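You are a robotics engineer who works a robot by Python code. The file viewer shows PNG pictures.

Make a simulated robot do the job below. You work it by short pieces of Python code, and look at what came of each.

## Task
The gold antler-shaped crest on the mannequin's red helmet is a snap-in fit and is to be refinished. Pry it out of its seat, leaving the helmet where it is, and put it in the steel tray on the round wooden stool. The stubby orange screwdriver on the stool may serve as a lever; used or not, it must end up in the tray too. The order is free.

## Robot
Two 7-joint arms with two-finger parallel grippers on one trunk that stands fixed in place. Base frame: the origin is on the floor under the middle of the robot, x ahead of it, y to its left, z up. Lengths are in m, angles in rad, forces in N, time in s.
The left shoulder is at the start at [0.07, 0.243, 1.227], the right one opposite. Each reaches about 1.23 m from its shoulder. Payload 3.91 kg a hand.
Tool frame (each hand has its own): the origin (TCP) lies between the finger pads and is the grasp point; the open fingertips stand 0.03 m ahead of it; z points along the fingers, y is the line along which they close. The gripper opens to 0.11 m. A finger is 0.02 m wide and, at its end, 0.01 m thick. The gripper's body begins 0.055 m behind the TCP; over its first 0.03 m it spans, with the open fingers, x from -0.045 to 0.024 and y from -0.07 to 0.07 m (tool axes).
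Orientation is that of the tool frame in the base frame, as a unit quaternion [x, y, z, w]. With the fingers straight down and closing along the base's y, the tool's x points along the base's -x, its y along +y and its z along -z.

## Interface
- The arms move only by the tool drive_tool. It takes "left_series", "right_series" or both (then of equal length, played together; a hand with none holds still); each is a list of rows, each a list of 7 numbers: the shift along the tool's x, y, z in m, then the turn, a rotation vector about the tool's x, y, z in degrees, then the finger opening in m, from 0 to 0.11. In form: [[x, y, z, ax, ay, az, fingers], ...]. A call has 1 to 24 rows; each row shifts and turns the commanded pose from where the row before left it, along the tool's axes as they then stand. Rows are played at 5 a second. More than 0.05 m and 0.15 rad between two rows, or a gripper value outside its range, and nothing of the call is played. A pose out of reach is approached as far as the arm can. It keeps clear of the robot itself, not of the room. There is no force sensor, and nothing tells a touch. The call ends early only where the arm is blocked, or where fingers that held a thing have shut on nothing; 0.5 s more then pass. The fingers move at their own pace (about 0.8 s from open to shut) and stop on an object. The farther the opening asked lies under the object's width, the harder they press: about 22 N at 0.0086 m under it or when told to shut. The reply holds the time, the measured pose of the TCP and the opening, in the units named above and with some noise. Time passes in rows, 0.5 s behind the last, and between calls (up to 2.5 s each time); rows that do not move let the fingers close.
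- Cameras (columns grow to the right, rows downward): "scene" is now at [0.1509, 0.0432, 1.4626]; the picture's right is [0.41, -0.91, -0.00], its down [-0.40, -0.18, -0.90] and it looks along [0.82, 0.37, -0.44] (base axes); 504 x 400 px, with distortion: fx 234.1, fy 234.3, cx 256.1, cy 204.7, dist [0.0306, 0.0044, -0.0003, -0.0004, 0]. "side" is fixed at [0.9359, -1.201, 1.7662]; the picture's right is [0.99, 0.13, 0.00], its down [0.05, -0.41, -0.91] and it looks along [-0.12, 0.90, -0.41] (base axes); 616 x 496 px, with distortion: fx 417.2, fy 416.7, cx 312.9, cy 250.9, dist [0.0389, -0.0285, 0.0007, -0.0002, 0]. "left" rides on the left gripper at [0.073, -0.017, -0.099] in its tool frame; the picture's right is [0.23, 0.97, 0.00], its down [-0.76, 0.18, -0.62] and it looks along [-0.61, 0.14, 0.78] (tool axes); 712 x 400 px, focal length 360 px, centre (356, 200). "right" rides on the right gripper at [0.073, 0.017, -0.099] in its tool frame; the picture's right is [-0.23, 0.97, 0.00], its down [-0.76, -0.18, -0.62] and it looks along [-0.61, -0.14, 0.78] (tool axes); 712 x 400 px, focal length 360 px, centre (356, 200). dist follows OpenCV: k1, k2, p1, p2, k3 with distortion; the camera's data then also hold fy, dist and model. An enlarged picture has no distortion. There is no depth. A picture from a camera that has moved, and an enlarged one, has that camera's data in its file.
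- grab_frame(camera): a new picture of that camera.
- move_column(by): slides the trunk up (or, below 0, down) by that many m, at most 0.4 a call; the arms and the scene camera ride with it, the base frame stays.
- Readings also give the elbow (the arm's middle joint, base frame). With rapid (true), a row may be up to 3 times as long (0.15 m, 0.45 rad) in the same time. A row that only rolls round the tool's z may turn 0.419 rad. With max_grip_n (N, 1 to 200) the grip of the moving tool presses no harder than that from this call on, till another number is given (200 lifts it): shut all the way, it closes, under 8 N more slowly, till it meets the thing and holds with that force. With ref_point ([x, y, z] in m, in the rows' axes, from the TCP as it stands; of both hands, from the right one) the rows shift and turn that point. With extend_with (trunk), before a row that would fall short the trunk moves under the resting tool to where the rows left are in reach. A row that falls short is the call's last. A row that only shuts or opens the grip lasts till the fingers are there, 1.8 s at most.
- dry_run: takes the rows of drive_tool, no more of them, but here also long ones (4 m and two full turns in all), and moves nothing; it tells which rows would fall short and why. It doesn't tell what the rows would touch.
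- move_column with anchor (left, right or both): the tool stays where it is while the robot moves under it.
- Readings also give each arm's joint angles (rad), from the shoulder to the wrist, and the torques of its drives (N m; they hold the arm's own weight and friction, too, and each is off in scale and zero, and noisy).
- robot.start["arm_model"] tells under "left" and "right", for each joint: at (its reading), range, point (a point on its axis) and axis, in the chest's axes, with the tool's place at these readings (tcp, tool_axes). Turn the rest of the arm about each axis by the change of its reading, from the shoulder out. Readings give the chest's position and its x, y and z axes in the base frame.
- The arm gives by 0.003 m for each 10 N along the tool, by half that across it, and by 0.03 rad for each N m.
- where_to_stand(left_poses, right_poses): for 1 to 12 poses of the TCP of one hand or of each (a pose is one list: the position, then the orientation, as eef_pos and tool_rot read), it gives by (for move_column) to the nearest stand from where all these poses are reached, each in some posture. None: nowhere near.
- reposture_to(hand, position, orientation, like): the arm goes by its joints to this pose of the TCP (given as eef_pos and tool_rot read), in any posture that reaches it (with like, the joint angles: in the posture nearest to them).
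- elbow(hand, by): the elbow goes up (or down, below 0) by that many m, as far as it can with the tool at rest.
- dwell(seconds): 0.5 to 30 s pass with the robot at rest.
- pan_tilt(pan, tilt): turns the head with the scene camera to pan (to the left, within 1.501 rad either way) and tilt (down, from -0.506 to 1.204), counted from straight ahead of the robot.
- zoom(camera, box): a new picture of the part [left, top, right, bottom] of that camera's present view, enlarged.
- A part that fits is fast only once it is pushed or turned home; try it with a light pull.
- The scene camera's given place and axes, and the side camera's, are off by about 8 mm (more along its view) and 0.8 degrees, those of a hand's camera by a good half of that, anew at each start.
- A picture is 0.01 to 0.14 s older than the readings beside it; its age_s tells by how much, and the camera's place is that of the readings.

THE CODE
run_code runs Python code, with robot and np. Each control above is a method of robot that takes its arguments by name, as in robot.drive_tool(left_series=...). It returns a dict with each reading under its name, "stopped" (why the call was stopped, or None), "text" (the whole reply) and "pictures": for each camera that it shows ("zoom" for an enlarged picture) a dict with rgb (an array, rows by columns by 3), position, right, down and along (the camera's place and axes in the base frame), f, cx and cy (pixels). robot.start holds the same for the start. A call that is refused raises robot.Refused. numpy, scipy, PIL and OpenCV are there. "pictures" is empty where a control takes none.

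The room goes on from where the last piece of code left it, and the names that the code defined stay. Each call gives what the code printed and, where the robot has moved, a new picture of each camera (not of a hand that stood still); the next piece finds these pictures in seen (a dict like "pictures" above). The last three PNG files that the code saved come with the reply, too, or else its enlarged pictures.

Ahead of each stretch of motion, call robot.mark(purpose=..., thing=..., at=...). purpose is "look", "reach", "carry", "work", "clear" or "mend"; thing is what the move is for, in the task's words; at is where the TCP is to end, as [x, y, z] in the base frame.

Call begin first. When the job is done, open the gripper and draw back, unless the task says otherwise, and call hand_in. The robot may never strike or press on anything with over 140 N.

Request:
begin()

```text
The code runs in /workdir/runs/start0.
time: 0.0
left_eef_pos: [0.5394, 0.349, 1.7091]
left_tool_rot: [0.0, 1.0, -0.001, 0.0]
left_gripper_width: 0.1101
left_joint angles: [-0.061, 2.517, 0.667, 1.463, 2.566, -1.977, 0.492]
left_joint torques: [17.7, 19.76, 9.49, -11.92, -0.11, -0.1, 0.0]
left_elbow: [0.128, 0.5404, 1.6766]
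right_eef_pos: [0.5344, -0.1023, 1.7624]
right_tool_rot: [0.0, 1.0, -0.001, 0.0]
right_gripper_width: 0.1101
right_joint angles: [2.862, 0.407, -2.046, 1.314, -0.487, 2.011, -2.274]
right_joint torques: [21.62, -8.03, 7.23, -15.2, 0.74, -0.14, -0.05]
right_elbow: [0.2261, -0.4265, 1.7112]
trunk travel left (down, up): [-0.672, 0.268]
chest position: [0.0065, 0.0023, 1.2255]
chest axes: [[1.0, -0.0002, -0.0057], [0.0002, 1.0, -0.0014], [0.0057, 0.0014, 1.0]]
head pan, tilt: [0.419, 0.45]
at 0 s; pictures: scene, right, left, side
```

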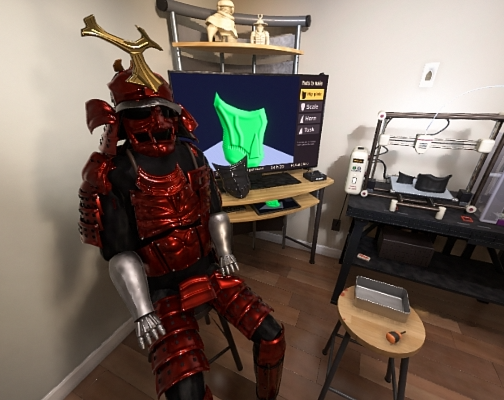

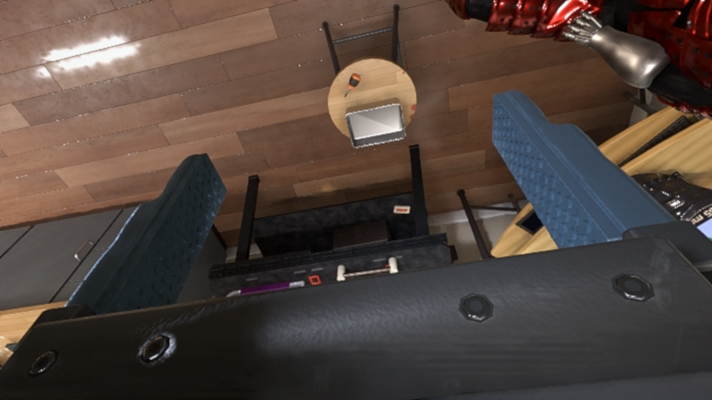

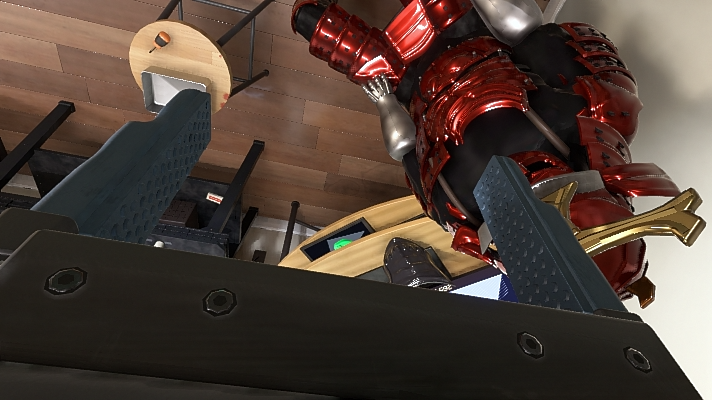

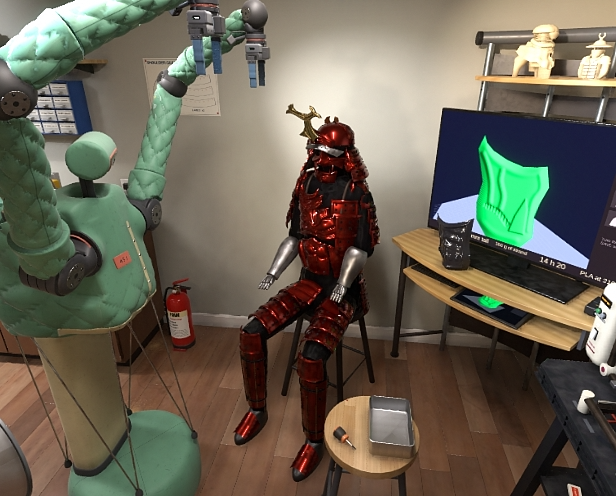

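```python
from PIL import Image
import json
print(robot.start.keys())
print(robot.start['arm_model'])
def sv(p,name): Image.fromarray(p['rgb']).save(name)
z1=robot.zoom(camera='scene',box=[70,5,200,135]); 
print({k:v for k,v in z1['pictures']['zoom'].items() if k!='rgb'}, z1['pictures']['zoom']['rgb'].shape)
z2=robot.zoom(camera='side',box=[275,90,375,190])
z3=robot.zoom(camera='left',box=[500,130,712,330])
for n,z in zip('abc',(z1,z2,z3)): sv(z['pictures']['zoom'],n+'.png')
```

```text
dict_keys(['stopped', 'text', 'time', 'left_eef_pos', 'left_tool_rot', 'left_gripper_width', 'left_joint angles', 'left_joint torques', 'left_elbow', 'right_eef_pos', 'right_tool_rot', 'right_gripper_width', 'right_joint angles', 'right_joint torques', 'right_elbow', 'trunk travel left (down, up)', 'chest position', 'chest axes', 'head pan, tilt', 'pictures', 'arm_model'])
{'left': {'at': [-0.06144, 2.51607, 0.66637, 1.46189, 2.56528, -1.97711, 0.49288], 'range': [[-1.15192, 2.96706], [-0.40143, 2.56563], [-2.56563, 2.56563], [0.03491, 2.51327], [-2.86234, 2.86234], [-2.00713, 2.00713], [-3.00197, 3.00197]], 'point': [[0.063, 0.1541, 0.0013], [0.063, 0.2408, 0.0014], [0.0704, 0.3356, 0.1329], [0.1173, 0.5382, 0.4513], [0.2444, 0.4923, 0.5443], [0.5177, 0.3446, 0.6812], [0.5183, 0.3447, 0.6262]], 'axis': [[0.0, -1.0, -0.0014], [0.9984, 0.0001, -0.0557], [-0.0451, -0.5844, -0.8102], [0.5916, 0.6379, -0.4931], [-0.8051, 0.4351, -0.4031], [-0.4728, -0.8811, -0.0066], [-0.0107, -0.0018, 0.9999]], 'slides': [False, False, False, False, False, False, False], 'tcp': [0.5197, 0.3449, 0.4912], 'tool_axes': [[-0.9999, -0.0004, -0.0107], [-0.0004, 1.0, 0.0018], [0.0107, 0.0018, -0.9999]]}, 'right': {'at': [2.86182, 0.40701, -2.0464, 1.31493, -0.48677, 2.00992, -2.27486], 'range': [[-1.15192, 2.96706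], [-0.40143, 2.56563], [-2.56563, 2.56563], [0.03491, 2.51327], [-2.86234, 2.86234], [-2.00713, 2.00713], [-3.00197, 3.00197]], 'point': [[0.063, -0.1576, 0.0009], [0.063, -0.2442, 0.0007], [0.1034, -0.3087, 0.1441], [0.2174, -0.4287, 0.4865], [0.3141, -0.3406, 0.5853], [0.5115, -0.1067, 0.7322], [0.5121, -0.1066, 0.6772]], 'axis': [[0.0, -1.0, -0.0014], [0.9627, 0.0004, -0.2707], [0.2486, -0.3971, 0.8834], [-0.8068, 0.4198, 0.4157], [0.5815, 0.689, 0.4326], [-0.7621, 0.6474, -0.0068], [0.0104, 0.0019, -0.9999]], 'slides': [False, False, False, False, False, False, False], 'tcp': [0.5135, -0.1063, 0.5422], 'tool_axes': [[-0.9999, 0.0001, -0.0104], [0.0001, 1.0, 0.0019], [0.0104, 0.0019, -0.9999]]}}
{'position': array([0.1509, 0.0432, 1.4626]), 'right': array([ 0.4064, -0.9137, -0.001 ]), 'down': array([-0.4031, -0.1783, -0.8976]), 'along': array([ 0.82  ,  0.3652, -0.4407]), 'f': 732.6, 'cx': 621.6, 'cy': 608.2, 'age_s': 0.025} (396, 504, 3)
at 0 s; pictures: a.png, b.png, c.png
```

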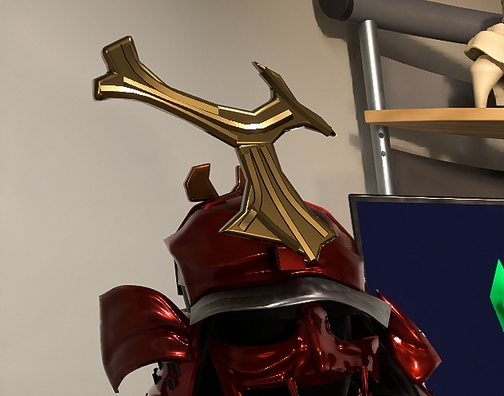

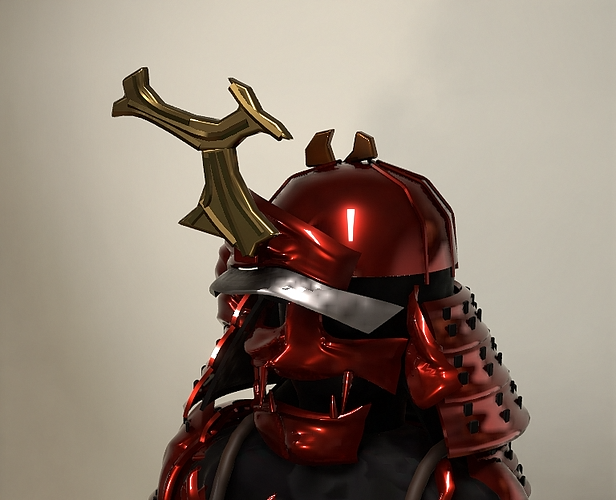

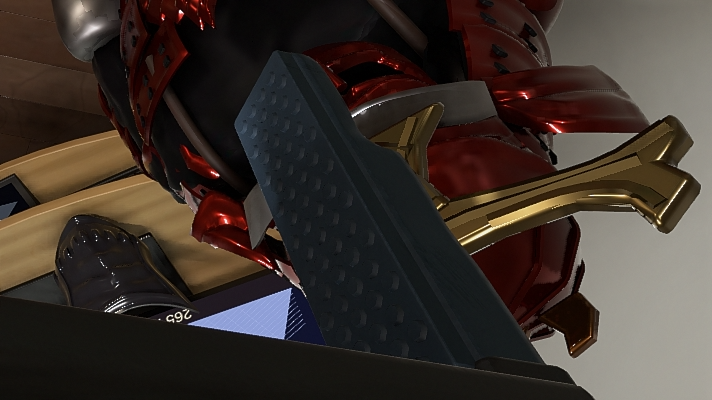

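```python
Z={}
def zm(cam,box,name):
    z=robot.zoom(camera=cam,box=box)['pictures']['zoom']; Z[name]=z; sv(z,name+'.png'); return z
Z['a']=z1['pictures']['zoom'];Z['b']=z2['pictures']['zoom'];Z['c']=z3['pictures']['zoom']
zm('scene',[115,55,178,105],'d')
zm('side',[290,115,352,165],'e')
zm('side',[310,385,434,485],'f')
for k in 'bcdef': print(k,{a:v for a,v in Z[k].items() if a!='rgb'},Z[k]['rgb'].shape)
```

```text
b {'position': array([ 0.9359, -1.201 ,  1.7662]), 'right': array([0.9916, 0.1293, 0.    ]), 'down': array([ 0.0535, -0.41  , -0.9105]), 'along': array([-0.1178,  0.9029, -0.4135]), 'f': 2099.1, 'cx': 247.3, 'cy': 807.0, 'age_s': 0.048} (500, 616, 3)
c {'position': array([0.4644, 0.332 , 1.8076]), 'right': array([-2.266e-01,  9.740e-01,  7.000e-04]), 'down': array([0.7628, 0.177 , 0.6221]), 'along': array([ 0.6057,  0.1415, -0.783 ]), 'f': 719.9, 'cx': 0.0, 'cy': 140.0, 'age_s': 0.029} (400, 712, 3)
d {'position': array([0.1509, 0.0432, 1.4626]), 'right': array([ 0.4064, -0.9137, -0.001 ]), 'down': array([-0.4031, -0.1783, -0.8976]), 'along': array([ 0.82  ,  0.3652, -0.4407]), 'f': 1881.9, 'cx': 1117.2, 'cy': 1182.0, 'age_s': 0.025} (396, 504, 3)
e {'position': array([ 0.9359, -1.201 ,  1.7662]), 'right': array([0.9916, 0.1293, 0.    ]), 'down': array([ 0.0535, -0.41  , -0.9105]), 'along': array([-0.1178,  0.9029, -0.4135]), 'f': 4151.1, 'cx': 227.5, 'cy': 1352.1, 'age_s': 0.048} (500, 616, 3)
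f {'position': array([ 0.9359, -1.201 ,  1.7662]), 'right': array([0.9916, 0.1293, 0.    ]), 'down': array([ 0.0535, -0.41  , -0.9105]), 'along': array([-0.1178,  0.9029, -0.4135]), 'f': 2086.5, 'cx': 14.1, 'cy': -663.3, 'age_s': 0.048} (500, 616, 3)
at 0 s; pictures: d.png, e.png, f.png
```

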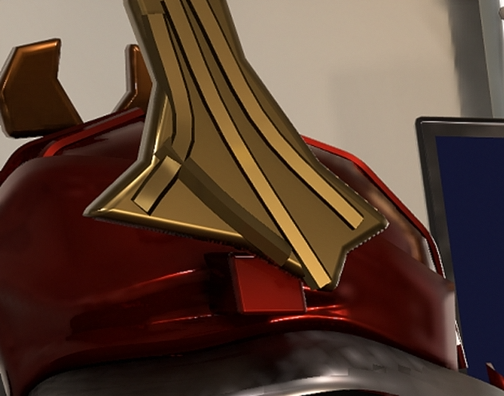

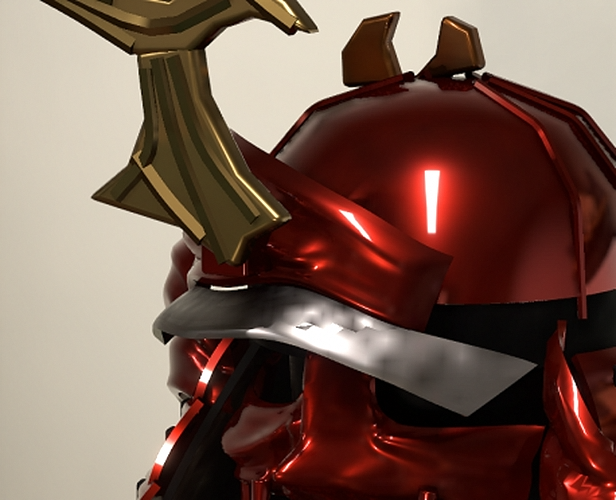

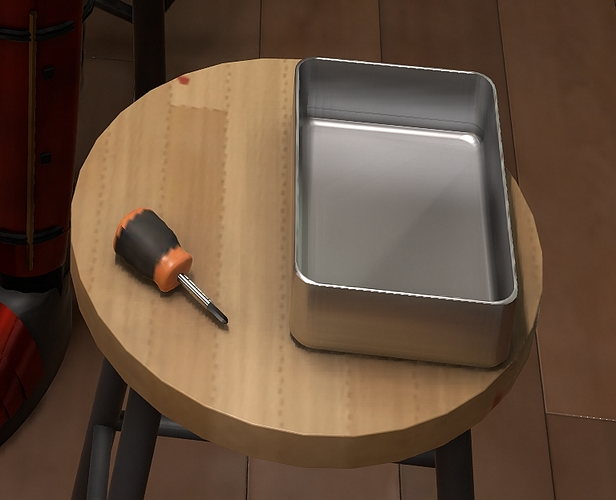

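```python
def ray(p,uv):
    d=np.array(p['along'])+np.array(p['right'])*(uv[0]-p['cx'])/p['f']+np.array(p['down'])*(uv[1]-p['cy'])/p.get('fy',p['f'])
    return np.array(p['position']),d/np.linalg.norm(d)
def tri(*obs):
    A=np.zeros((3,3));b=np.zeros(3);R=[]
    for p,uv in obs:
        if isinstance(p,str):p=Z[p]
        o,d=ray(p,uv);M=np.eye(3)-np.outer(d,d);A+=M;b+=M@o;R.append((o,M))
    x=np.linalg.solve(A,b)
    return x,[round(float(np.linalg.norm(M@(x-o))),4) for o,M in R]
def proj(p,X):
    if isinstance(p,str):p=Z[p]
    v=np.array(X)-p['position'];z=v@p['along']
    return np.array([p['cx']+p['f']*(v@p['right'])/z,p['cy']+p['f']*(v@p['down'])/z])
def onz(p,uv,z):
    if isinstance(p,str):p=Z[p]
    o,d=ray(p,uv);return o+d*(z-o[2])/d[2]
np.set_printoptions(precision=4,suppress=True)
P={}
for n,o in dict(Ltop=[('a',(131,37)),('b',(146,68))],Llow=[('a',(96,98)),('b',(113,114))],Rtop=[('a',(254,62)),('b',(231,79))],Rlow=[('a',(335,134)),('b',(291,138))],
 BL=[('d',(84,213)),('e',(92,197))],BB=[('d',(327,290)),('e',(232,264))],BR=[('d',(387,224)),('e',(290,217))],neckL=[('a',(237,146)),('b',(201,151))],neckR=[('a',(274,143)),('b',(236,149))]).items():
    P[n],e=tri(*o);print(n,P[n],e,proj('c',P[n]))
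zm('scene',[330,265,440,365],'g')
zm('right',[310,50,440,155],'h')
zm('left',[110,10,250,125],'i')
```

```text
Ltop [0.6102 0.638  1.6015] [0.0005, 0.0005] [650.8292 231.2614]
Llow [0.5789 0.6495 1.562 ] [0.0014, 0.0014] [664.7101 118.3273]
Rtop [0.6871 0.6029 1.597 ] [0.0004, 0.0004] [454.0715 324.8292]
Rlow [0.7399 0.5789 1.5535] [0.001, 0.001] [319.5109 312.0281]
BL [0.6385 0.6246 1.4767] [0.0008, 0.0008] [434.9743 102.3356]
BB [0.7041 0.5922 1.4544] [0.0016, 0.0016] [312.1806 154.3206]
BR [0.7298 0.5846 1.4755] [0.0018, 0.0018] [292.7302 203.9825]
neckL [0.6606 0.6103 1.5382] [0.0009, 0.0009] [441.4584 201.0186]
neckR [0.6913 0.6013 1.5421] [0.0001, 0.0001] [395.5442 244.349 ]
at 0 s; pictures: g.png, h.png, i.png
```

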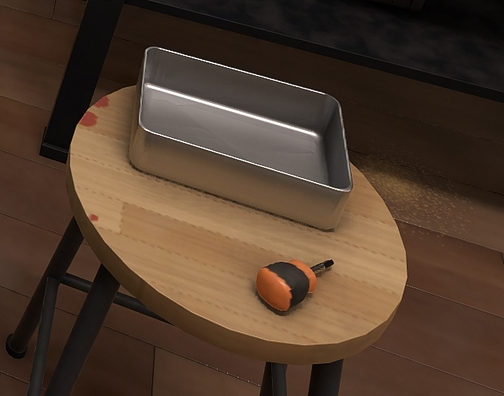

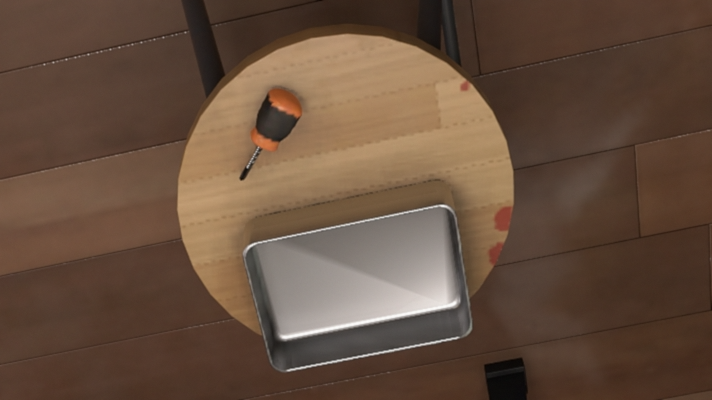

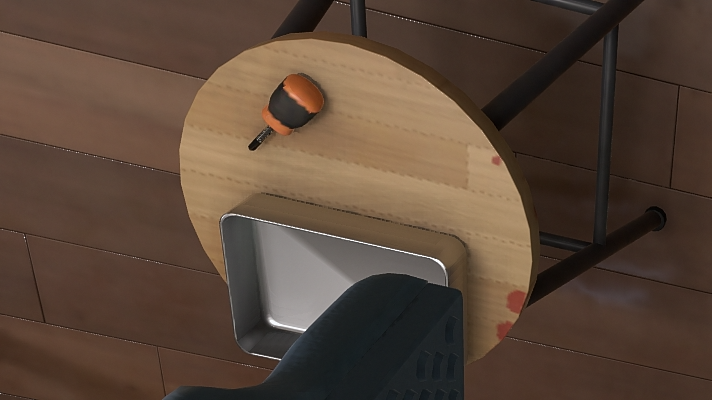

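```python
for n,o in dict(
 tip=[('f',(227,322)),('g',(333,261)),('h',(241,180)),('i',(250,149))],
 neck=[('f',(180,277)),('h',(260,147)),('i',(270,128))],
 hcen=[('f',(148,243)),('g',(285,284)),('h',(278,116)),('i',(295,102))],
 butt=[('g',(266,291)),('h',(288,92)),('i',(313,84))],
 spot=[('f',(183,80)),('g',(93,217)),('h',(464,87)),('i',(496,160))],
 tNL=[('f',(299,60)),('g',(137,127)),('h',(452,206)),('i',(446,262))],
 tNR=[('f',(297,279)),('g',(351,191)),('h',(245,245)),('i',(222,214))],
 tFR=[('f',(514,302)),('g',(337,97)),('h',(275,371)),('i',(238,350))],
 tFL=[('f',(491,76)),('g',(147,47)),('h',(471,334))],
 ).items():
    P[n],e=tri(*o);print(n,P[n],e)
for n,o in dict(Ltop=[('a',(131,37)),('b',(146,68)),('c',(665,232))],Llow=[('a',(96,98)),('b',(113,114)),('c',(672,117))],BL=[('d',(84,213)),('e',(92,197)),('c',(441,103))]).items():
    print(n,*tri(*o))
pts=np.array([P[k] for k in 'Ltop Llow Rtop Rlow BL BB BR neckL neckR'.split()])
c=pts.mean(0);U,S,V=np.linalg.svd(pts-c);print(c,S,V,(pts-c)@V.T)
zm('scene',[75,10,175,90],'j');zm('side',[280,97,338,147],'k');zm('left',[510,150,620,260],'l')
```

```text
tip [ 0.9471 -0.2318  0.6253] [0.0061, 0.0074, 0.0094, 0.0055]
neck [ 0.9182 -0.2066  0.6394] [0.003, 0.0072, 0.0064]
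hcen [ 0.8924 -0.184   0.6349] [0.006, 0.0074, 0.0089, 0.0057]
butt [ 0.886  -0.1756  0.6098] [0.0031, 0.0042, 0.0052]
spot [ 0.9091 -0.015   0.6185] [0.0055, 0.0068, 0.0108, 0.005]
tNL [ 0.9922 -0.0437  0.6756] [0.0054, 0.0065, 0.0116, 0.005]
tNR [ 0.9895 -0.2381  0.678 ] [0.0054, 0.0066, 0.0077, 0.0057]
tFR [ 1.1236 -0.2401  0.6793] [0.0061, 0.0073, 0.0097, 0.0057]
tFL [ 1.1237 -0.0484  0.6804] [0.0059, 0.0099, 0.0095]
Ltop [0.6098 0.6406 1.602 ] [0.0022, 0.0003, 0.0021]
Llow [0.5785 0.6508 1.5621] [0.002, 0.0011, 0.0013]
BL [0.6385 0.6266 1.4768] [0.0017, 0.0006, 0.0013]
[0.6712 0.6091 1.5334] [0.1871 0.1254 0.0045] [[ 0.7254 -0.3252 -0.6067]
 [-0.5586  0.237  -0.7949]
 [ 0.4023  0.9155 -0.0098]] [[-0.0949 -0.0132  0.0012]
 [-0.0974  0.0384 -0.0004]
 [-0.025  -0.0609  0.0001]
 [ 0.0476 -0.0615 -0.0002]
 [ 0.0057  0.0669  0.0015]
 [ 0.0773  0.0404 -0.0015]
 [ 0.0857  0.0075  0.0017]
 [-0.0109  0.0024 -0.0033]
 [ 0.0119 -0.02    0.0008]]
at 0 s; pictures: j.png, k.png, l.png
```

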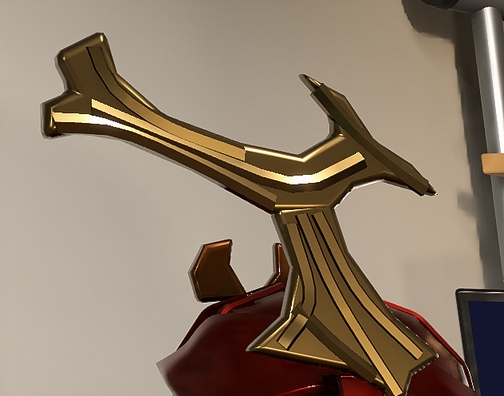

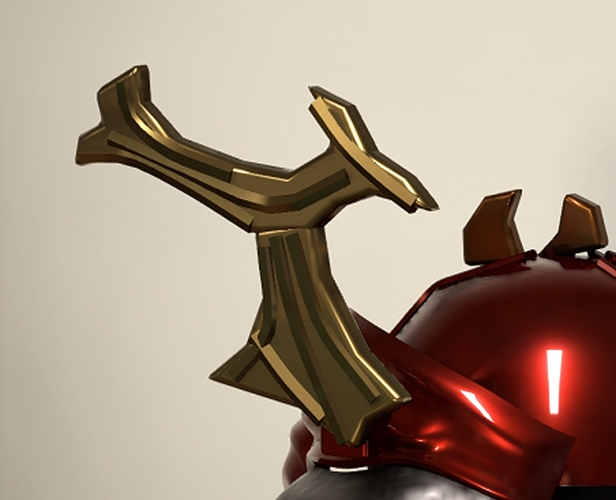

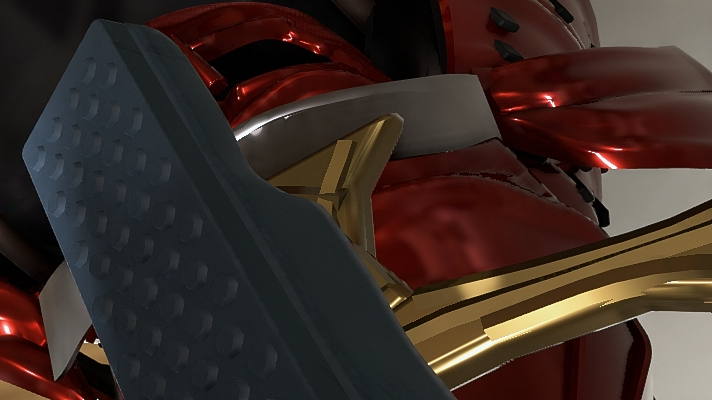

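```python
import cv2
def enh(name,box,out,s=3,g=0.55):
    im=(Z[name] if isinstance(name,str) else name)['rgb'][box[1]:box[3],box[0]:box[2]]
    im=(255*(im/255.)**g).astype(np.uint8)
    Image.fromarray(cv2.resize(im,None,fx=s,fy=s,interpolation=cv2.INTER_CUBIC)).save(out)
enh('d',[150,190,400,360],'d2.png',4)
enh('e',[130,170,340,330],'e2.png',4)
n=-V[2].copy();n[2]=0;n/=np.linalg.norm(n);u=np.cross([0,0,1],n);print(n,u)
C0=c.copy()
def loc(x): return np.array([(x-C0)@u,(x-C0)@n,x[2]])
for k in 'Ltop Llow Rtop Rlow BL BB BR neckL neckR'.split(): print(k,loc(P[k]))
for nme,o in dict(blkBR=[('d',(305,311)),('e',(247,287))],blkBL=[('d',(240,313)),('e',(210,286))],horn1=[('j',(231,241)),('k',(521,191))],horn2=[('j',(278,244)),('k',(567,195))]).items():
    x,e=tri(*o);print(nme,x,loc(x),e)
```

```text
[-0.4023 -0.9155  0.    ] [ 0.9155 -0.4023  0.    ]
Ltop [-0.0674 -0.0018  1.6015]
Llow [-0.1007  0.0001  1.562 ]
Rtop [ 0.0171 -0.0008  1.597 ]
Rlow [ 0.0751 -0.      1.5535]
BL [-0.0361 -0.001   1.4767]
BB [0.0369 0.0023 1.4544]
BR [ 0.0636 -0.0011  1.4755]
neckL [-0.0101  0.0032  1.5382]
neckR [ 0.0216 -0.0009  1.5421]
blkBR [0.7083 0.6076 1.4448] [ 0.0346 -0.0135  1.4448] [0.0011, 0.0011]
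blkBL [0.6904 0.6196 1.4436] [ 0.0134 -0.0174  1.4436] [0.002, 0.002]
horn1 [0.7588 0.7613 1.5391] [ 0.019  -0.1746  1.5391] [0.0011, 0.0011]
horn2 [0.7807 0.747  1.5391] [ 0.0448 -0.1703  1.5391] [0.0014, 0.0014]
at 0 s; pictures: d2.png, e2.png
```

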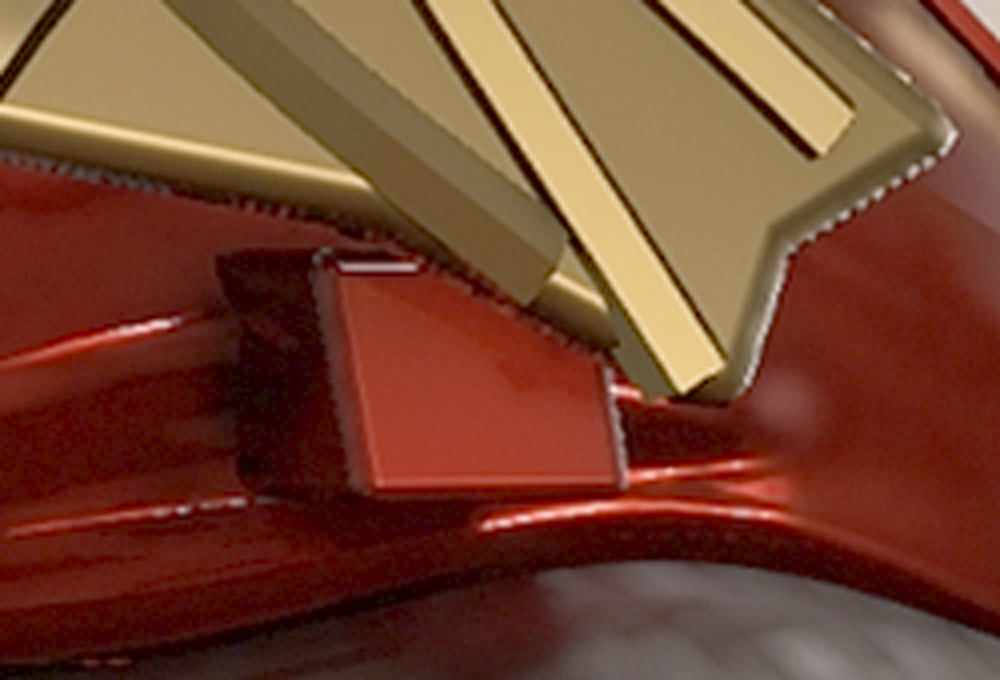

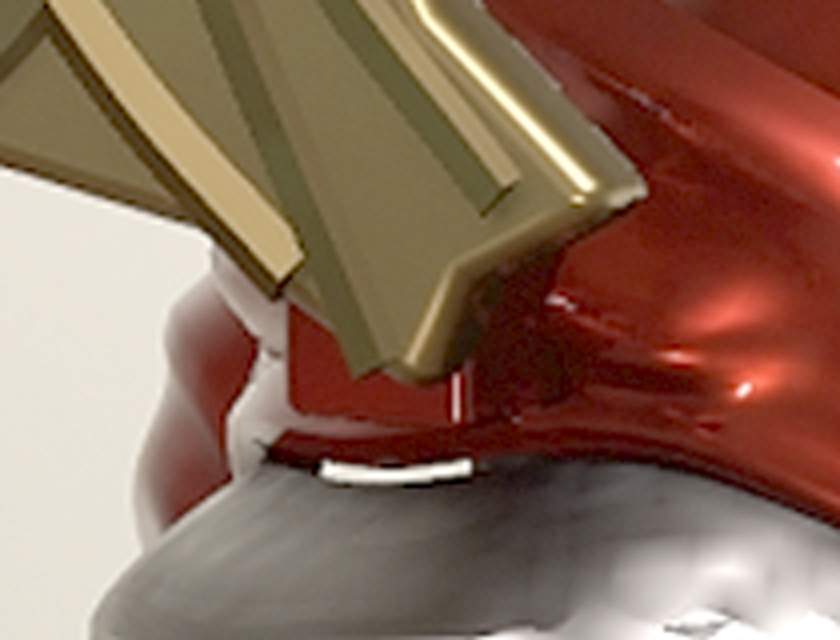

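```python
from scipy.spatial.transform import Rotation as Ro, Slerp
UP=np.array([0,0,1.])
def W(a,b,z): return np.array([C0[0],C0[1],0])+a*u+b*n+z*UP
def Rzy(z,y):
    z=np.array(z,float);z/=np.linalg.norm(z);y=np.array(y,float);y-=z*(y@z);y/=np.linalg.norm(y)
    return Ro.from_matrix(np.c_[np.cross(y,z),y,z])
last=robot.start
cmd={h:[np.array(last[h+'_eef_pos']),Ro.from_quat(last[h+'_tool_rot']),0.11] for h in('left','right')}
def rows_from(h,poses):
    p,R,g=cmd[h];rows=[]
    for p2,R2,g2 in poses:
        rows.append([*map(float,R.inv().apply(p2-p)),*map(float,np.degrees((R.inv()*R2).as_rotvec())),float(np.clip(g2,0,0.11))]);p,R=p2,R2
    return rows
def ease(N):
    t=(np.arange(N)+.5)/N;v=np.minimum(1,np.minimum(t,1-t)/0.22+0.15);s=np.cumsum(v);return s/s[-1]
def path(h,p1,R1=None,g1=None,via=(),N=None,dp=0.042,dr=0.13,start=None):
    p0,R0,g0=start or cmd[h];R1=R0 if R1 is None else R1;g1=g0 if g1 is None else g1
    cp=np.array([p0,*via,p1],float)
    def bez(t):
        q=cp.copy()
        while len(q)>1:q=q[:-1]*(1-t)+q[1:]*t
        return q[0]
    T=np.linspace(0,1,200);B=np.array([bez(t) for t in T]);L=np.r_[0,np.cumsum(np.linalg.norm(np.diff(B,axis=0),axis=1))]
    rv=(R0.inv()*R1).as_rotvec();A=np.linalg.norm(rv)
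    if N is None:
        N=1
        while True:
            m=np.diff(np.r_[0,ease(N)]).max()
            if m*L[-1]<=dp and m*A<=dr:break
            N+=1
    return [(bez(np.interp(s*L[-1],L,T)) if L[-1]>1e-9 else cp[0],R0*Ro.from_rotvec(rv*s),g0+(g1-g0)*s) for s in ease(N)]
def show(r,hs=('left','right')):
    print('t',r['time'],'stopped',r['stopped'],'chest',r['chest position'])
    for h in hs:
        p=np.array(r[h+'_eef_pos']);R=Ro.from_quat(r[h+'_tool_rot'])
        print(h,p,'err',p-cmd[h][0],'rot err',(R*cmd[h][1].inv()).as_rotvec(),'w',r[h+'_gripper_width'],'\n  q',r[h+'_joint angles'],'\n  tq',r[h+'_joint torques'],'elbow',r[h+'_elbow'])
def dry(**ps): 
    r=robot.dry_run(**{h+'_series':rows_from(h,q) for h,q in ps.items()});print(r['text']);return r
def go(left=None,right=None,**kw):
    global last
    ps={h:q for h,q in(('left',left),('right',right)) if q}
    r=robot.drive_tool(**{h+'_series':rows_from(h,q) for h,q in ps.items()},**kw)
    for h,q in ps.items():cmd[h]=list(q[-1])
    last=r;show(r,ps.keys());return r
Rdown=Ro.from_quat([0,1,0,0])
RL=Ro.from_euler('z',-24,degrees=True)*Rdown
pL=W(-0.19,-0.014,1.785)-RL.apply([0.073,-0.017,-0.099]);print(pL)
pl=path('left',pL,RL);print(len(pl));dry(left=pl)
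for y in(u,-u):
    RA=Rzy(-n,y);pA=W(0.008,0.015,1.525)
    print(robot.where_to_stand(right_poses=[[*pA,*RA.as_quat()]])['text'])
    print(robot.where_to_stand(left_poses=[[*pA,*RA.as_quat()]])['text'])
pT=[1.057,-0.142,0.66]
print(robot.where_to_stand(right_poses=[[*pT,*Rdown.as_quat()]])['text'])
print(robot.where_to_stand(left_poses=[[*pT,*Rdown.as_quat()]])['text'])
```

```text
[0.5764 0.6842 1.686 ]
10
every row is in reach
by: 0.2
by: 0.0
by: 0.2
by: 0.0
by: None
by: None
at 0 s; pictures: scene, side
```

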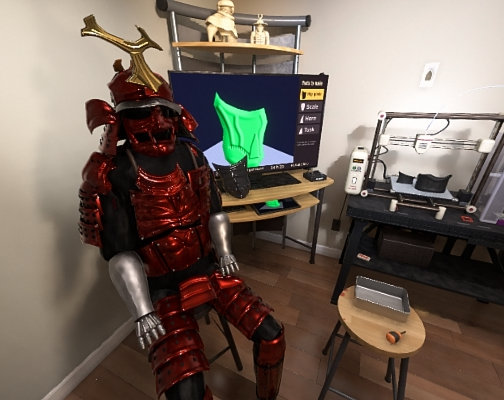

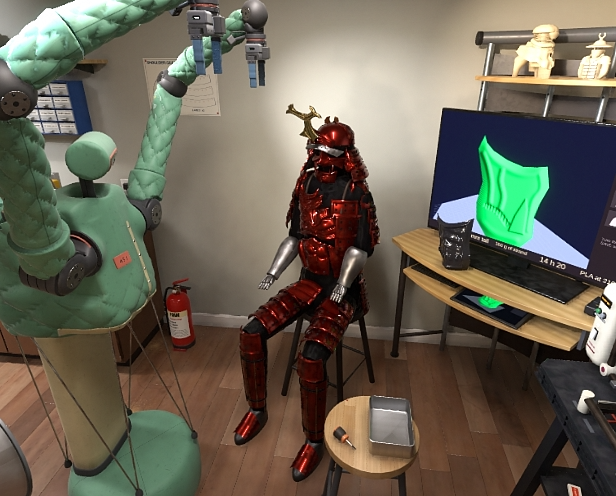

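```python
for h in('right','left'):
  for lean in(5,10,15,20,30,40,50,60):
    sh=np.array([0.07,0.243 if h=='left' else -0.243]);d=np.array(pT[:2])-sh;d/=np.linalg.norm(d)
    ax=np.array([d[1],-d[0],0])
    out=[]
    for yaw in(0,90,180,270):
        R=Ro.from_rotvec(ax*np.radians(lean))*Ro.from_euler('z',yaw,degrees=True)*Rdown
        out.append(robot.where_to_stand(**{h+'_poses':[[*pT,*R.as_quat()]]})['text'])
    print(h,lean,R.apply([0,0,1]),out)
for h in('right','left'):
    print(h,robot.where_to_stand(**{h+'_poses':[[0.892,-0.184,0.655,*Rdown.as_quat()]]})['text'])
AM=robot.start['arm_model']
for h in AM:
    pt=np.array(AM[h]['point']);print(np.linalg.norm(pt[3]-pt[1]),np.linalg.norm(pt[5]-pt[3]),np.linalg.norm(AM[h]['tcp']-pt[5]))
```

```text
right 5 [ 0.0867  0.0089 -0.9962] ['by: -0.3', 'by: -0.3', 'by: -0.3', 'by: -0.3']
right 10 [ 0.1727  0.0177 -0.9848] ['by: -0.3', 'by: -0.3', 'by: -0.3', 'by: -0.3']
right 15 [ 0.2575  0.0263 -0.9659] ['by: -0.3', 'by: -0.3', 'by: -0.3', 'by: -0.3']
right 20 [ 0.3402  0.0348 -0.9397] ['by: -0.3', 'by: -0.3', 'by: -0.3', 'by: -0.3']
right 30 [ 0.4974  0.0509 -0.866 ] ['by: -0.3', 'by: -0.3', 'by: -0.3', 'by: -0.3']
right 40 [ 0.6394  0.0654 -0.766 ] ['by: -0.3', 'by: -0.3', 'by: -0.3', 'by: -0.3']
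right 50 [ 0.7621  0.078  -0.6428] ['by: -0.4', 'by: -0.4', 'by: -0.4', 'by: -0.4']
right 60 [ 0.8615  0.0882 -0.5   ] ['by: -0.4', 'by: -0.4', 'by: -0.4', 'by: -0.4']
left 5 [ 0.0812 -0.0317 -0.9962] ['by: None', 'by: None', 'by: None', 'by: None']
left 10 [ 0.1618 -0.0631 -0.9848] ['by: None', 'by: None', 'by: None', 'by: None']
left 15 [ 0.2411 -0.0941 -0.9659] ['by: None', 'by: None', 'by: None', 'by: None']
left 20 [ 0.3186 -0.1243 -0.9397] ['by: None', 'by: None', 'by: None', 'by: None']
left 30 [ 0.4658 -0.1817 -0.866 ] ['by: -0.3', 'by: -0.3', 'by: -0.3', 'by: -0.3']
left 40 [ 0.5988 -0.2336 -0.766 ] ['by: -0.3', 'by: -0.3', 'by: -0.3', 'by: -0.3']
left 50 [ 0.7137 -0.2784 -0.6428] ['by: -0.4', 'by: -0.4', 'by: -0.4', 'by: -0.4']
left 60 [ 0.8068 -0.3147 -0.5   ] ['by: -0.4', 'by: -0.4', 'by: -0.4', 'by: -0.4']
right by: -0.3
left by: -0.3
0.5420380613942161 0.5006547013661212 0.19001076285305524
0.5421081534159028 0.5005470007901355 0.19001094705305793
at 0 s; pictures: scene, side
```

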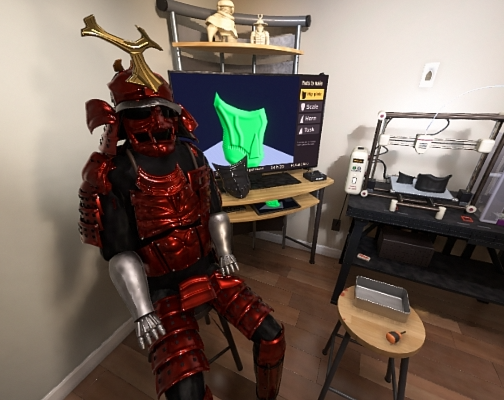

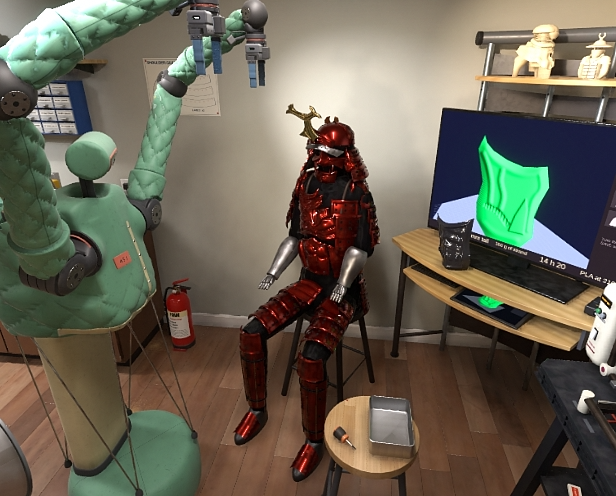

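```python
t=np.radians(28)
RL=Rzy(-np.cos(t)*UP+np.sin(t)*u,-n)
pL=W(-0.275,-0.014,1.715)-RL.apply([0.073,-0.017,-0.099]);print(pL,loc(pL))
pl=path('left',pL,RL);print(len(pl));r=dry(left=pl)
if 'every row' in r['text']:
    robot.mark(purpose='look',thing="the crest's seat on the helmet",at=list(map(float,pL)))
    r=go(left=pl)
    f=robot.grab_frame(camera='left')['pictures']['left'];Z['L1']=f
    c_=proj(f,W(0.02,-0.02,1.49));print(c_)
    zm('left',[int(c_[0]-107),int(max(0,c_[1]-60)),int(c_[0]+107),int(max(0,c_[1]-60))+120],'m')
```

```text
[0.5334 0.7035 1.6619] [-0.1641 -0.031   1.6619]
11
every row is in reach
t 3.5 stopped None chest [0.006, 0.0047, 1.2261]
left [0.5329 0.7027 1.6655] err [-0.0005 -0.0008  0.0036] rot err [ 0.003  -0.0009  0.0018] w 0.1101 
  q [0.052, 2.026, 0.665, 1.325, 2.129, -1.854, -0.269] 
  tq [12.81, 42.39, 13.01, -4.21, -0.06, 0.25, -0.08] elbow [0.0884, 0.7163, 1.4877]
[326.6987 108.6103]
at 3 s; pictures: scene, left, side, m.png
```

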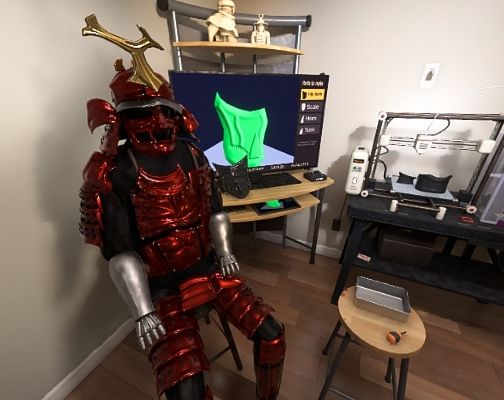

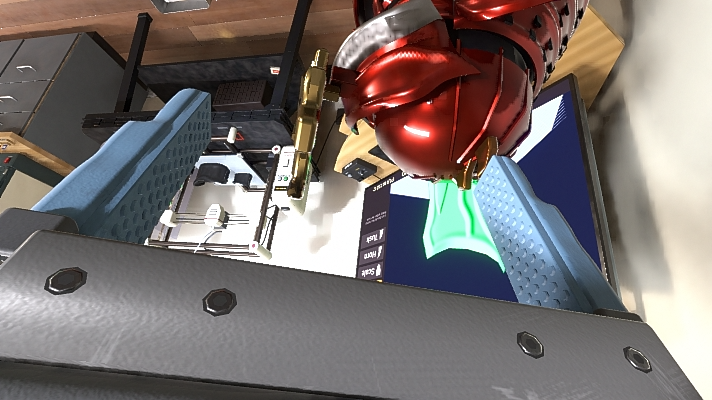

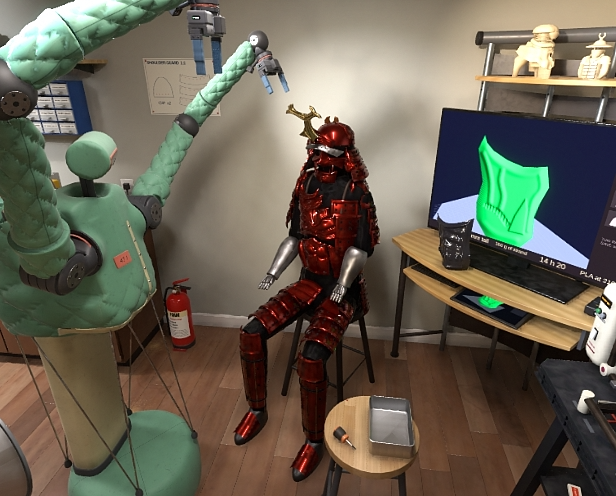

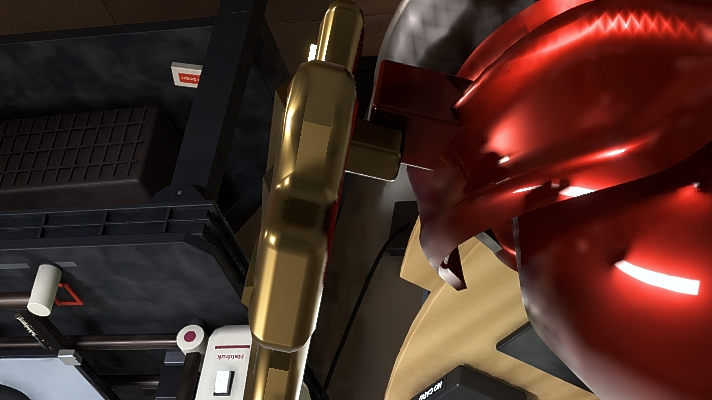

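```python
z=zm('left',[285,58,392,118],'o')
im=z['rgb'][::-1,::-1];im=(255*(im/255.)**0.55).astype(np.uint8)
Image.fromarray(cv2.resize(im,None,fx=2,fy=2,interpolation=cv2.INTER_CUBIC)).save('o2.png')
z=zm('left',[230,20,550,200],'p')
print(loc(z['position']))
```

```text
[-0.2762 -0.0122  1.716 ]
at 3 s; pictures: o.png, o2.png, p.png
```

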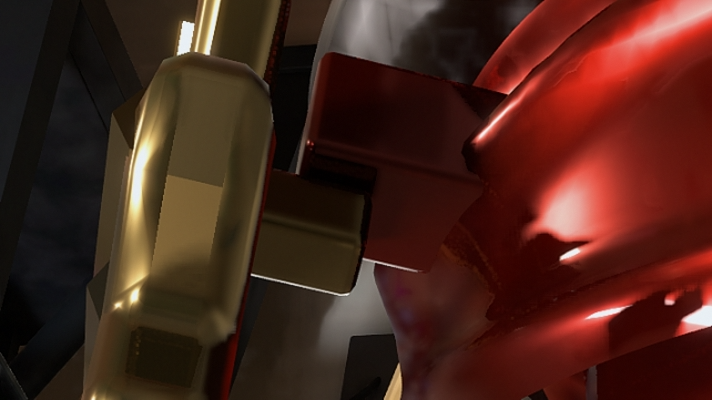

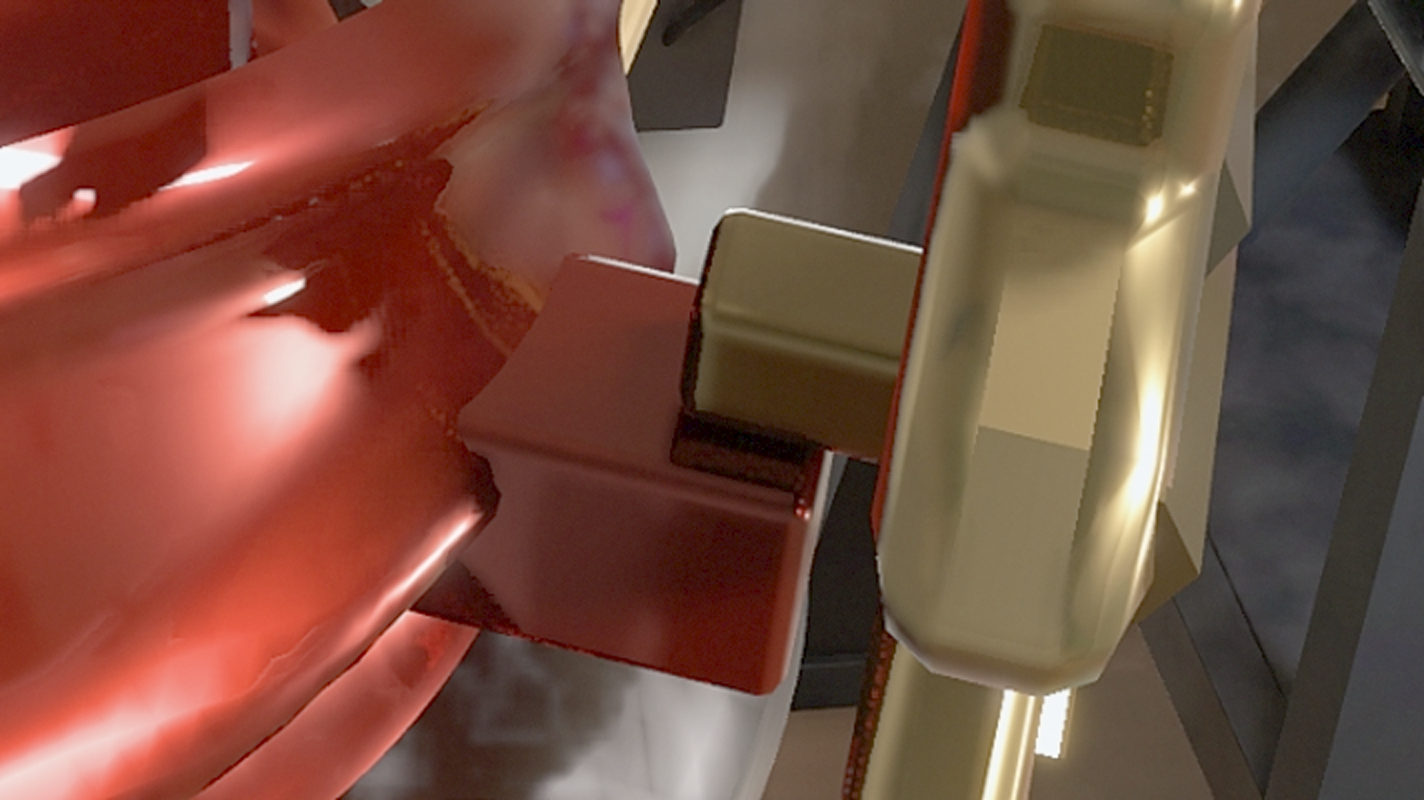

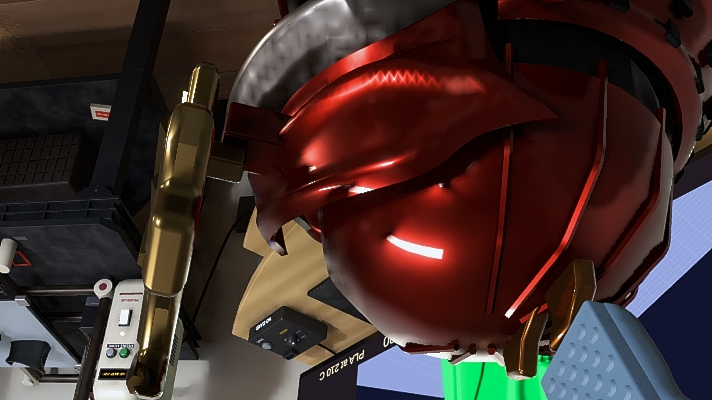

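```python
def onn(p,uv,b=0.0):
    if isinstance(p,str):p=Z[p]
    o,d=ray(p,uv);s=(b-(o-C0)@n)/(d@n);return loc(o+s*d)
def onu(p,uv,a=0.0):
    if isinstance(p,str):p=Z[p]
    o,d=ray(p,uv);s=(a-(o-C0)@u)/(d@u);return loc(o+s*d)
ok=[(76,163),(80,137),(101,123),(97,92),(135,66),(147,66),(151,102),(185,139),(240,163),(293,172),(330,146),(310,110),(309,87),(317,86),(353,106),(376,148),(420,181),(438,209),(410,211),(373,194),(343,206),(323,226),(332,277),(369,346),(411,397),(371,420),(358,445),(340,442),(301,407),(209,377),(250,340),(262,300),(257,234),(190,196),(120,162)]
oj=[(44,136),(43,104),(66,92),(56,54),(96,33),(104,35),(116,71),(160,112),(246,147),(302,156),(332,137),(329,112),(300,76),(305,74),(346,98),(373,139),(412,162),(437,194),(420,196),(384,180),(355,186),(333,207),(349,257),(384,301),(439,356),(412,373),(404,396),(340,374),(247,350),(281,316),(290,268),(274,213),(200,172),(140,143),(95,133)]
OK_=np.array([onn('k',q) for q in ok]);OJ=np.array([onn('j',q) for q in oj])
img=np.full((800,900,3),255,np.uint8)
def px(a,z):return (int((a+0.12)*4000),int((1.63-z)*4000))
for a in np.arange(-0.12,0.101,0.02):cv2.line(img,px(a,1.63),px(a,1.43),(220,220,220));cv2.putText(img,'%.2f'%a,px(a,1.432),0,.4,(0,0,0))
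for z in np.arange(1.44,1.63,0.02):cv2.line(img,px(-.12,z),px(.11,z),(220,220,220));cv2.putText(img,'%.2f'%z,px(-.12,z),0,.4,(0,0,0))
for O,col in((OK_,(255,0,0)),(OJ,(0,0,255))):cv2.polylines(img,[np.array([px(a,z) for a,_,z in O])],True,col,1)
Image.fromarray(img).save('out.png')
for O in(OK_,OJ):
  for ang in range(-50,1,5):
    e=np.array([np.cos(np.radians(ang)),np.sin(np.radians(ang))]);e2=np.array([-e[1],e[0]]);Q=O[:,[0,2]]
    print(ang,round(np.ptp(Q@e),4),round(np.ptp(Q@e2),4),end=' | ')
  print()
print('block front bottom',onu('o',(325,52),0.012),'top',onu('o',(308,143),0.012),'peg end bottom',onu('o',(364,194),0.018),'peg end top',onu('o',(360,240),0.018))
print('BL',onu('p',(196,66),-0.036),onu('p',(218,70),-0.036))
print('Llow',onu('p',(172,112),-0.1),onu('p',(212,118),-0.1))
print('Ltop',onu('p',(143,280),-0.067),onu('p',(183,287),-0.067))
print('Rtop',onu('p',(133,390),0.017),onu('p',(160,395),0.017))
print('visor peak',onu('p',(322,210),0.024),'dome',onu('p',(326,260),0.05),'brim',onu('p',(228,110),0.02))
```

```text
-50 0.1866 0.1352 | -45 0.1896 0.1346 | -40 0.1915 0.1335 | -35 0.1919 0.1346 | -30 0.1908 0.1347 | -25 0.1888 0.1337 | -20 0.1867 0.1323 | -15 0.1831 0.1347 | -10 0.1787 0.1383 | -5 0.1789 0.1409 | 0 0.1788 0.1468 | 
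-50 0.1882 0.1356 | -45 0.1909 0.1353 | -40 0.1924 0.1341 | -35 0.1924 0.135 | -30 0.1909 0.135 | -25 0.189 0.134 | -20 0.1866 0.1328 | -15 0.1827 0.1328 | -10 0.1782 0.1374 | -5 0.1784 0.141 | 0 0.1784 0.1473 | 
block front bottom [ 0.012  -0.0196  1.441 ] top [ 0.012  -0.0194  1.4594] peg end bottom [ 0.018  -0.0293  1.4614] peg end top [ 0.018  -0.0298  1.4703]
BL [-0.036  -0.0025  1.4732] [-0.036  -0.0111  1.4725]
Llow [-0.1    -0.0011  1.5565] [-0.1    -0.0122  1.5553]
Ltop [-0.067  -0.0008  1.5915] [-0.067  -0.0128  1.5912]
Rtop [ 0.017  -0.0011  1.5913] [ 0.017  -0.0117  1.5914]
visor peak [ 0.024  -0.07    1.4812] dome [ 0.05   -0.0796  1.4901] brim [ 0.02   -0.019   1.4389]
at 3 s; pictures: out.png
```

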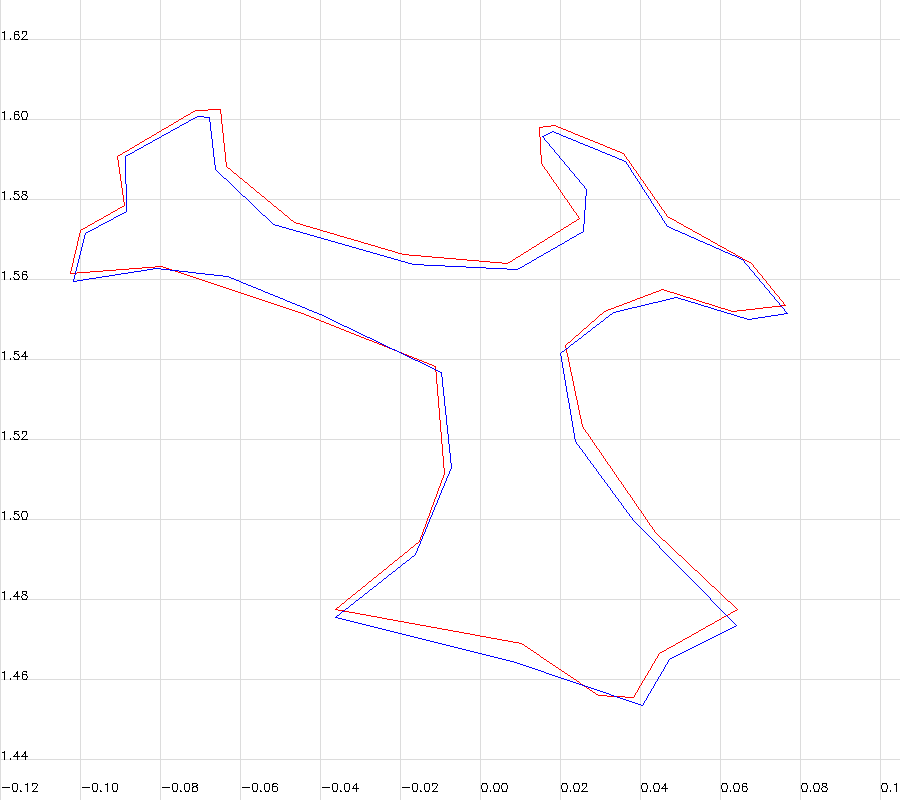

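```python
from scipy.optimize import least_squares
def FK(h,q,chest=None,axes=None):
    m=AM[h];chest=np.array(last['chest position'] if chest is None else chest);Ax=np.array(last['chest axes'] if axes is None else axes).T
    R=np.eye(3);t=np.zeros(3);pts=[];axs=[]
    for i in range(7):
        a=np.array(m['axis'][i]);a=a/np.linalg.norm(a);p=np.array(m['point'][i]);pts.append(R@p+t);axs.append(R@a)
        Ri=Ro.from_rotvec(a*(q[i]-m['at'][i])).as_matrix();t=t+R@(p-Ri@p);R=R@Ri
    return Ax@(R@np.array(m['tcp'])+t)+chest,Ro.from_matrix(Ax@R@np.array(m['tool_axes']).T),np.array(pts)@Ax.T+chest,np.array(axs)@Ax.T
for h in('left','right'):
    p,R,pts_,_=FK(h,last[h+'_joint angles']);print(h,p,last[h+'_eef_pos'],R.as_quat(),last[h+'_tool_rot'],pts_[3],last[h+'_elbow'])
print(last['chest axes'])
def IK(h,p,R,q0,chest=None,w=0.01):
    rg=np.array(AM[h]['range'])
    def f(q):
        a,b,_,_=FK(h,q,chest);return np.r_[a-p,0.3*(b*R.inv()).as_rotvec(),w*(q-q0)]
    s=least_squares(f,np.clip(q0,rg[:,0]+.031,rg[:,1]-.031),bounds=(rg[:,0]+.03,rg[:,1]-.03));return s.x,np.linalg.norm(s.fun[:6])
ya=np.cos(np.radians(8))*u+np.sin(np.radians(8))*UP
for sg in(1,-1):
  for pitch in(0,15,30):
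    upc=np.cross(n,ya)
    RA=Rzy(-n*np.cos(np.radians(pitch))-upc*np.sin(np.radians(pitch)),sg*ya);pA=W(0.0065,0.005,1.528)
    ps=path('right',pA,RA,0.06,via=[pA-0.25*RA.apply([0,0,1])],N=22)
    print(sg,pitch,np.degrees((RA*Rdown.inv()).magnitude()));dry(right=ps)
    q=np.array(last['right_joint angles'])
    for p,R,g in ps:q,e=IK('right',p,R,q)
    print('  my',q,e,FK('right',q)[2][3])
```

```text
left [0.5229 0.6999 1.6691] [0.5329, 0.7027, 1.6655] [ 0.1987  0.9495 -0.0472  0.2382] [0.199, 0.95, -0.048, 0.237] [0.0846 0.7217 1.4849] [0.0884, 0.7163, 1.4877]
right [ 0.523  -0.1043  1.7652] [0.5348, -0.1027, 1.7623] [-0.0005  1.      0.0002  0.0018] [0.0, 1.0, -0.001, 0.0] [ 0.226  -0.4259  1.7115] [0.2287, -0.4305, 1.7111]
[[1.0, 0.0, -0.0052], [0.0, 1.0, -0.0034], [0.0052, 0.0034, 1.0]]
1 0 129.4551713902824
every row is in reach
  my [ 2.2342 -0.2747 -1.7536  1.1886  0.444  -0.2302 -1.4174] 2.0754387332619068e-05 [ 0.4754 -0.0571  1.5363]
1 15 124.16331416107292
every row is in reach
  my [ 2.5231 -0.3714 -2.0771  1.1139 -0.2877  0.1055 -0.2312] 0.005652784880878503 [ 0.3689 -0.0122  1.6175]
1 30 119.80252640840438
right hand would fall short: row 22 (row 22: the arm would meet the robot's body; short by 0.011 m and 0.035 rad; the last pose is in reach with the trunk moved by 0.05 m; with extend_with the robot looks for a place from which the rows are in reach)
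  my [ 2.3745 -0.3714 -1.8224  0.9571 -0.9213  0.576   0.1504] 0.0011447361540161654 [ 0.4162 -0.009   1.574 ]
-1 0 111.37839631183435
every row is in reach
  my [ 2.5219 -0.3714 -2.1299  1.1903 -0.6654 -0.2433 -2.972 ] 0.008981249515423517 [ 0.371  -0.0131  1.6165]
-1 15 100.49478743416363
every row is in reach
  my [ 2.4039 -0.3307 -1.9071  1.1025 -1.1942  0.211  -2.6611] 6.044239964595423e-05 [ 0.4143 -0.03    1.5889]
-1 30 90.44999087940212
right hand would fall short: row 21, 22 (row 21: the arm would meet the robot's body; short by 0.007 m and 0.017 rad; the last pose is in reach with the trunk moved by 0.05 m; with extend_with the robot looks for a place from which the rows are in reach)
  my [ 2.3559 -0.3702 -1.7934  0.9523 -0.9722  0.5941 -2.972 ] 7.533116386517485e-05 [ 0.422  -0.0094  1.5683]
at 3 s; pictures: scene, side
```

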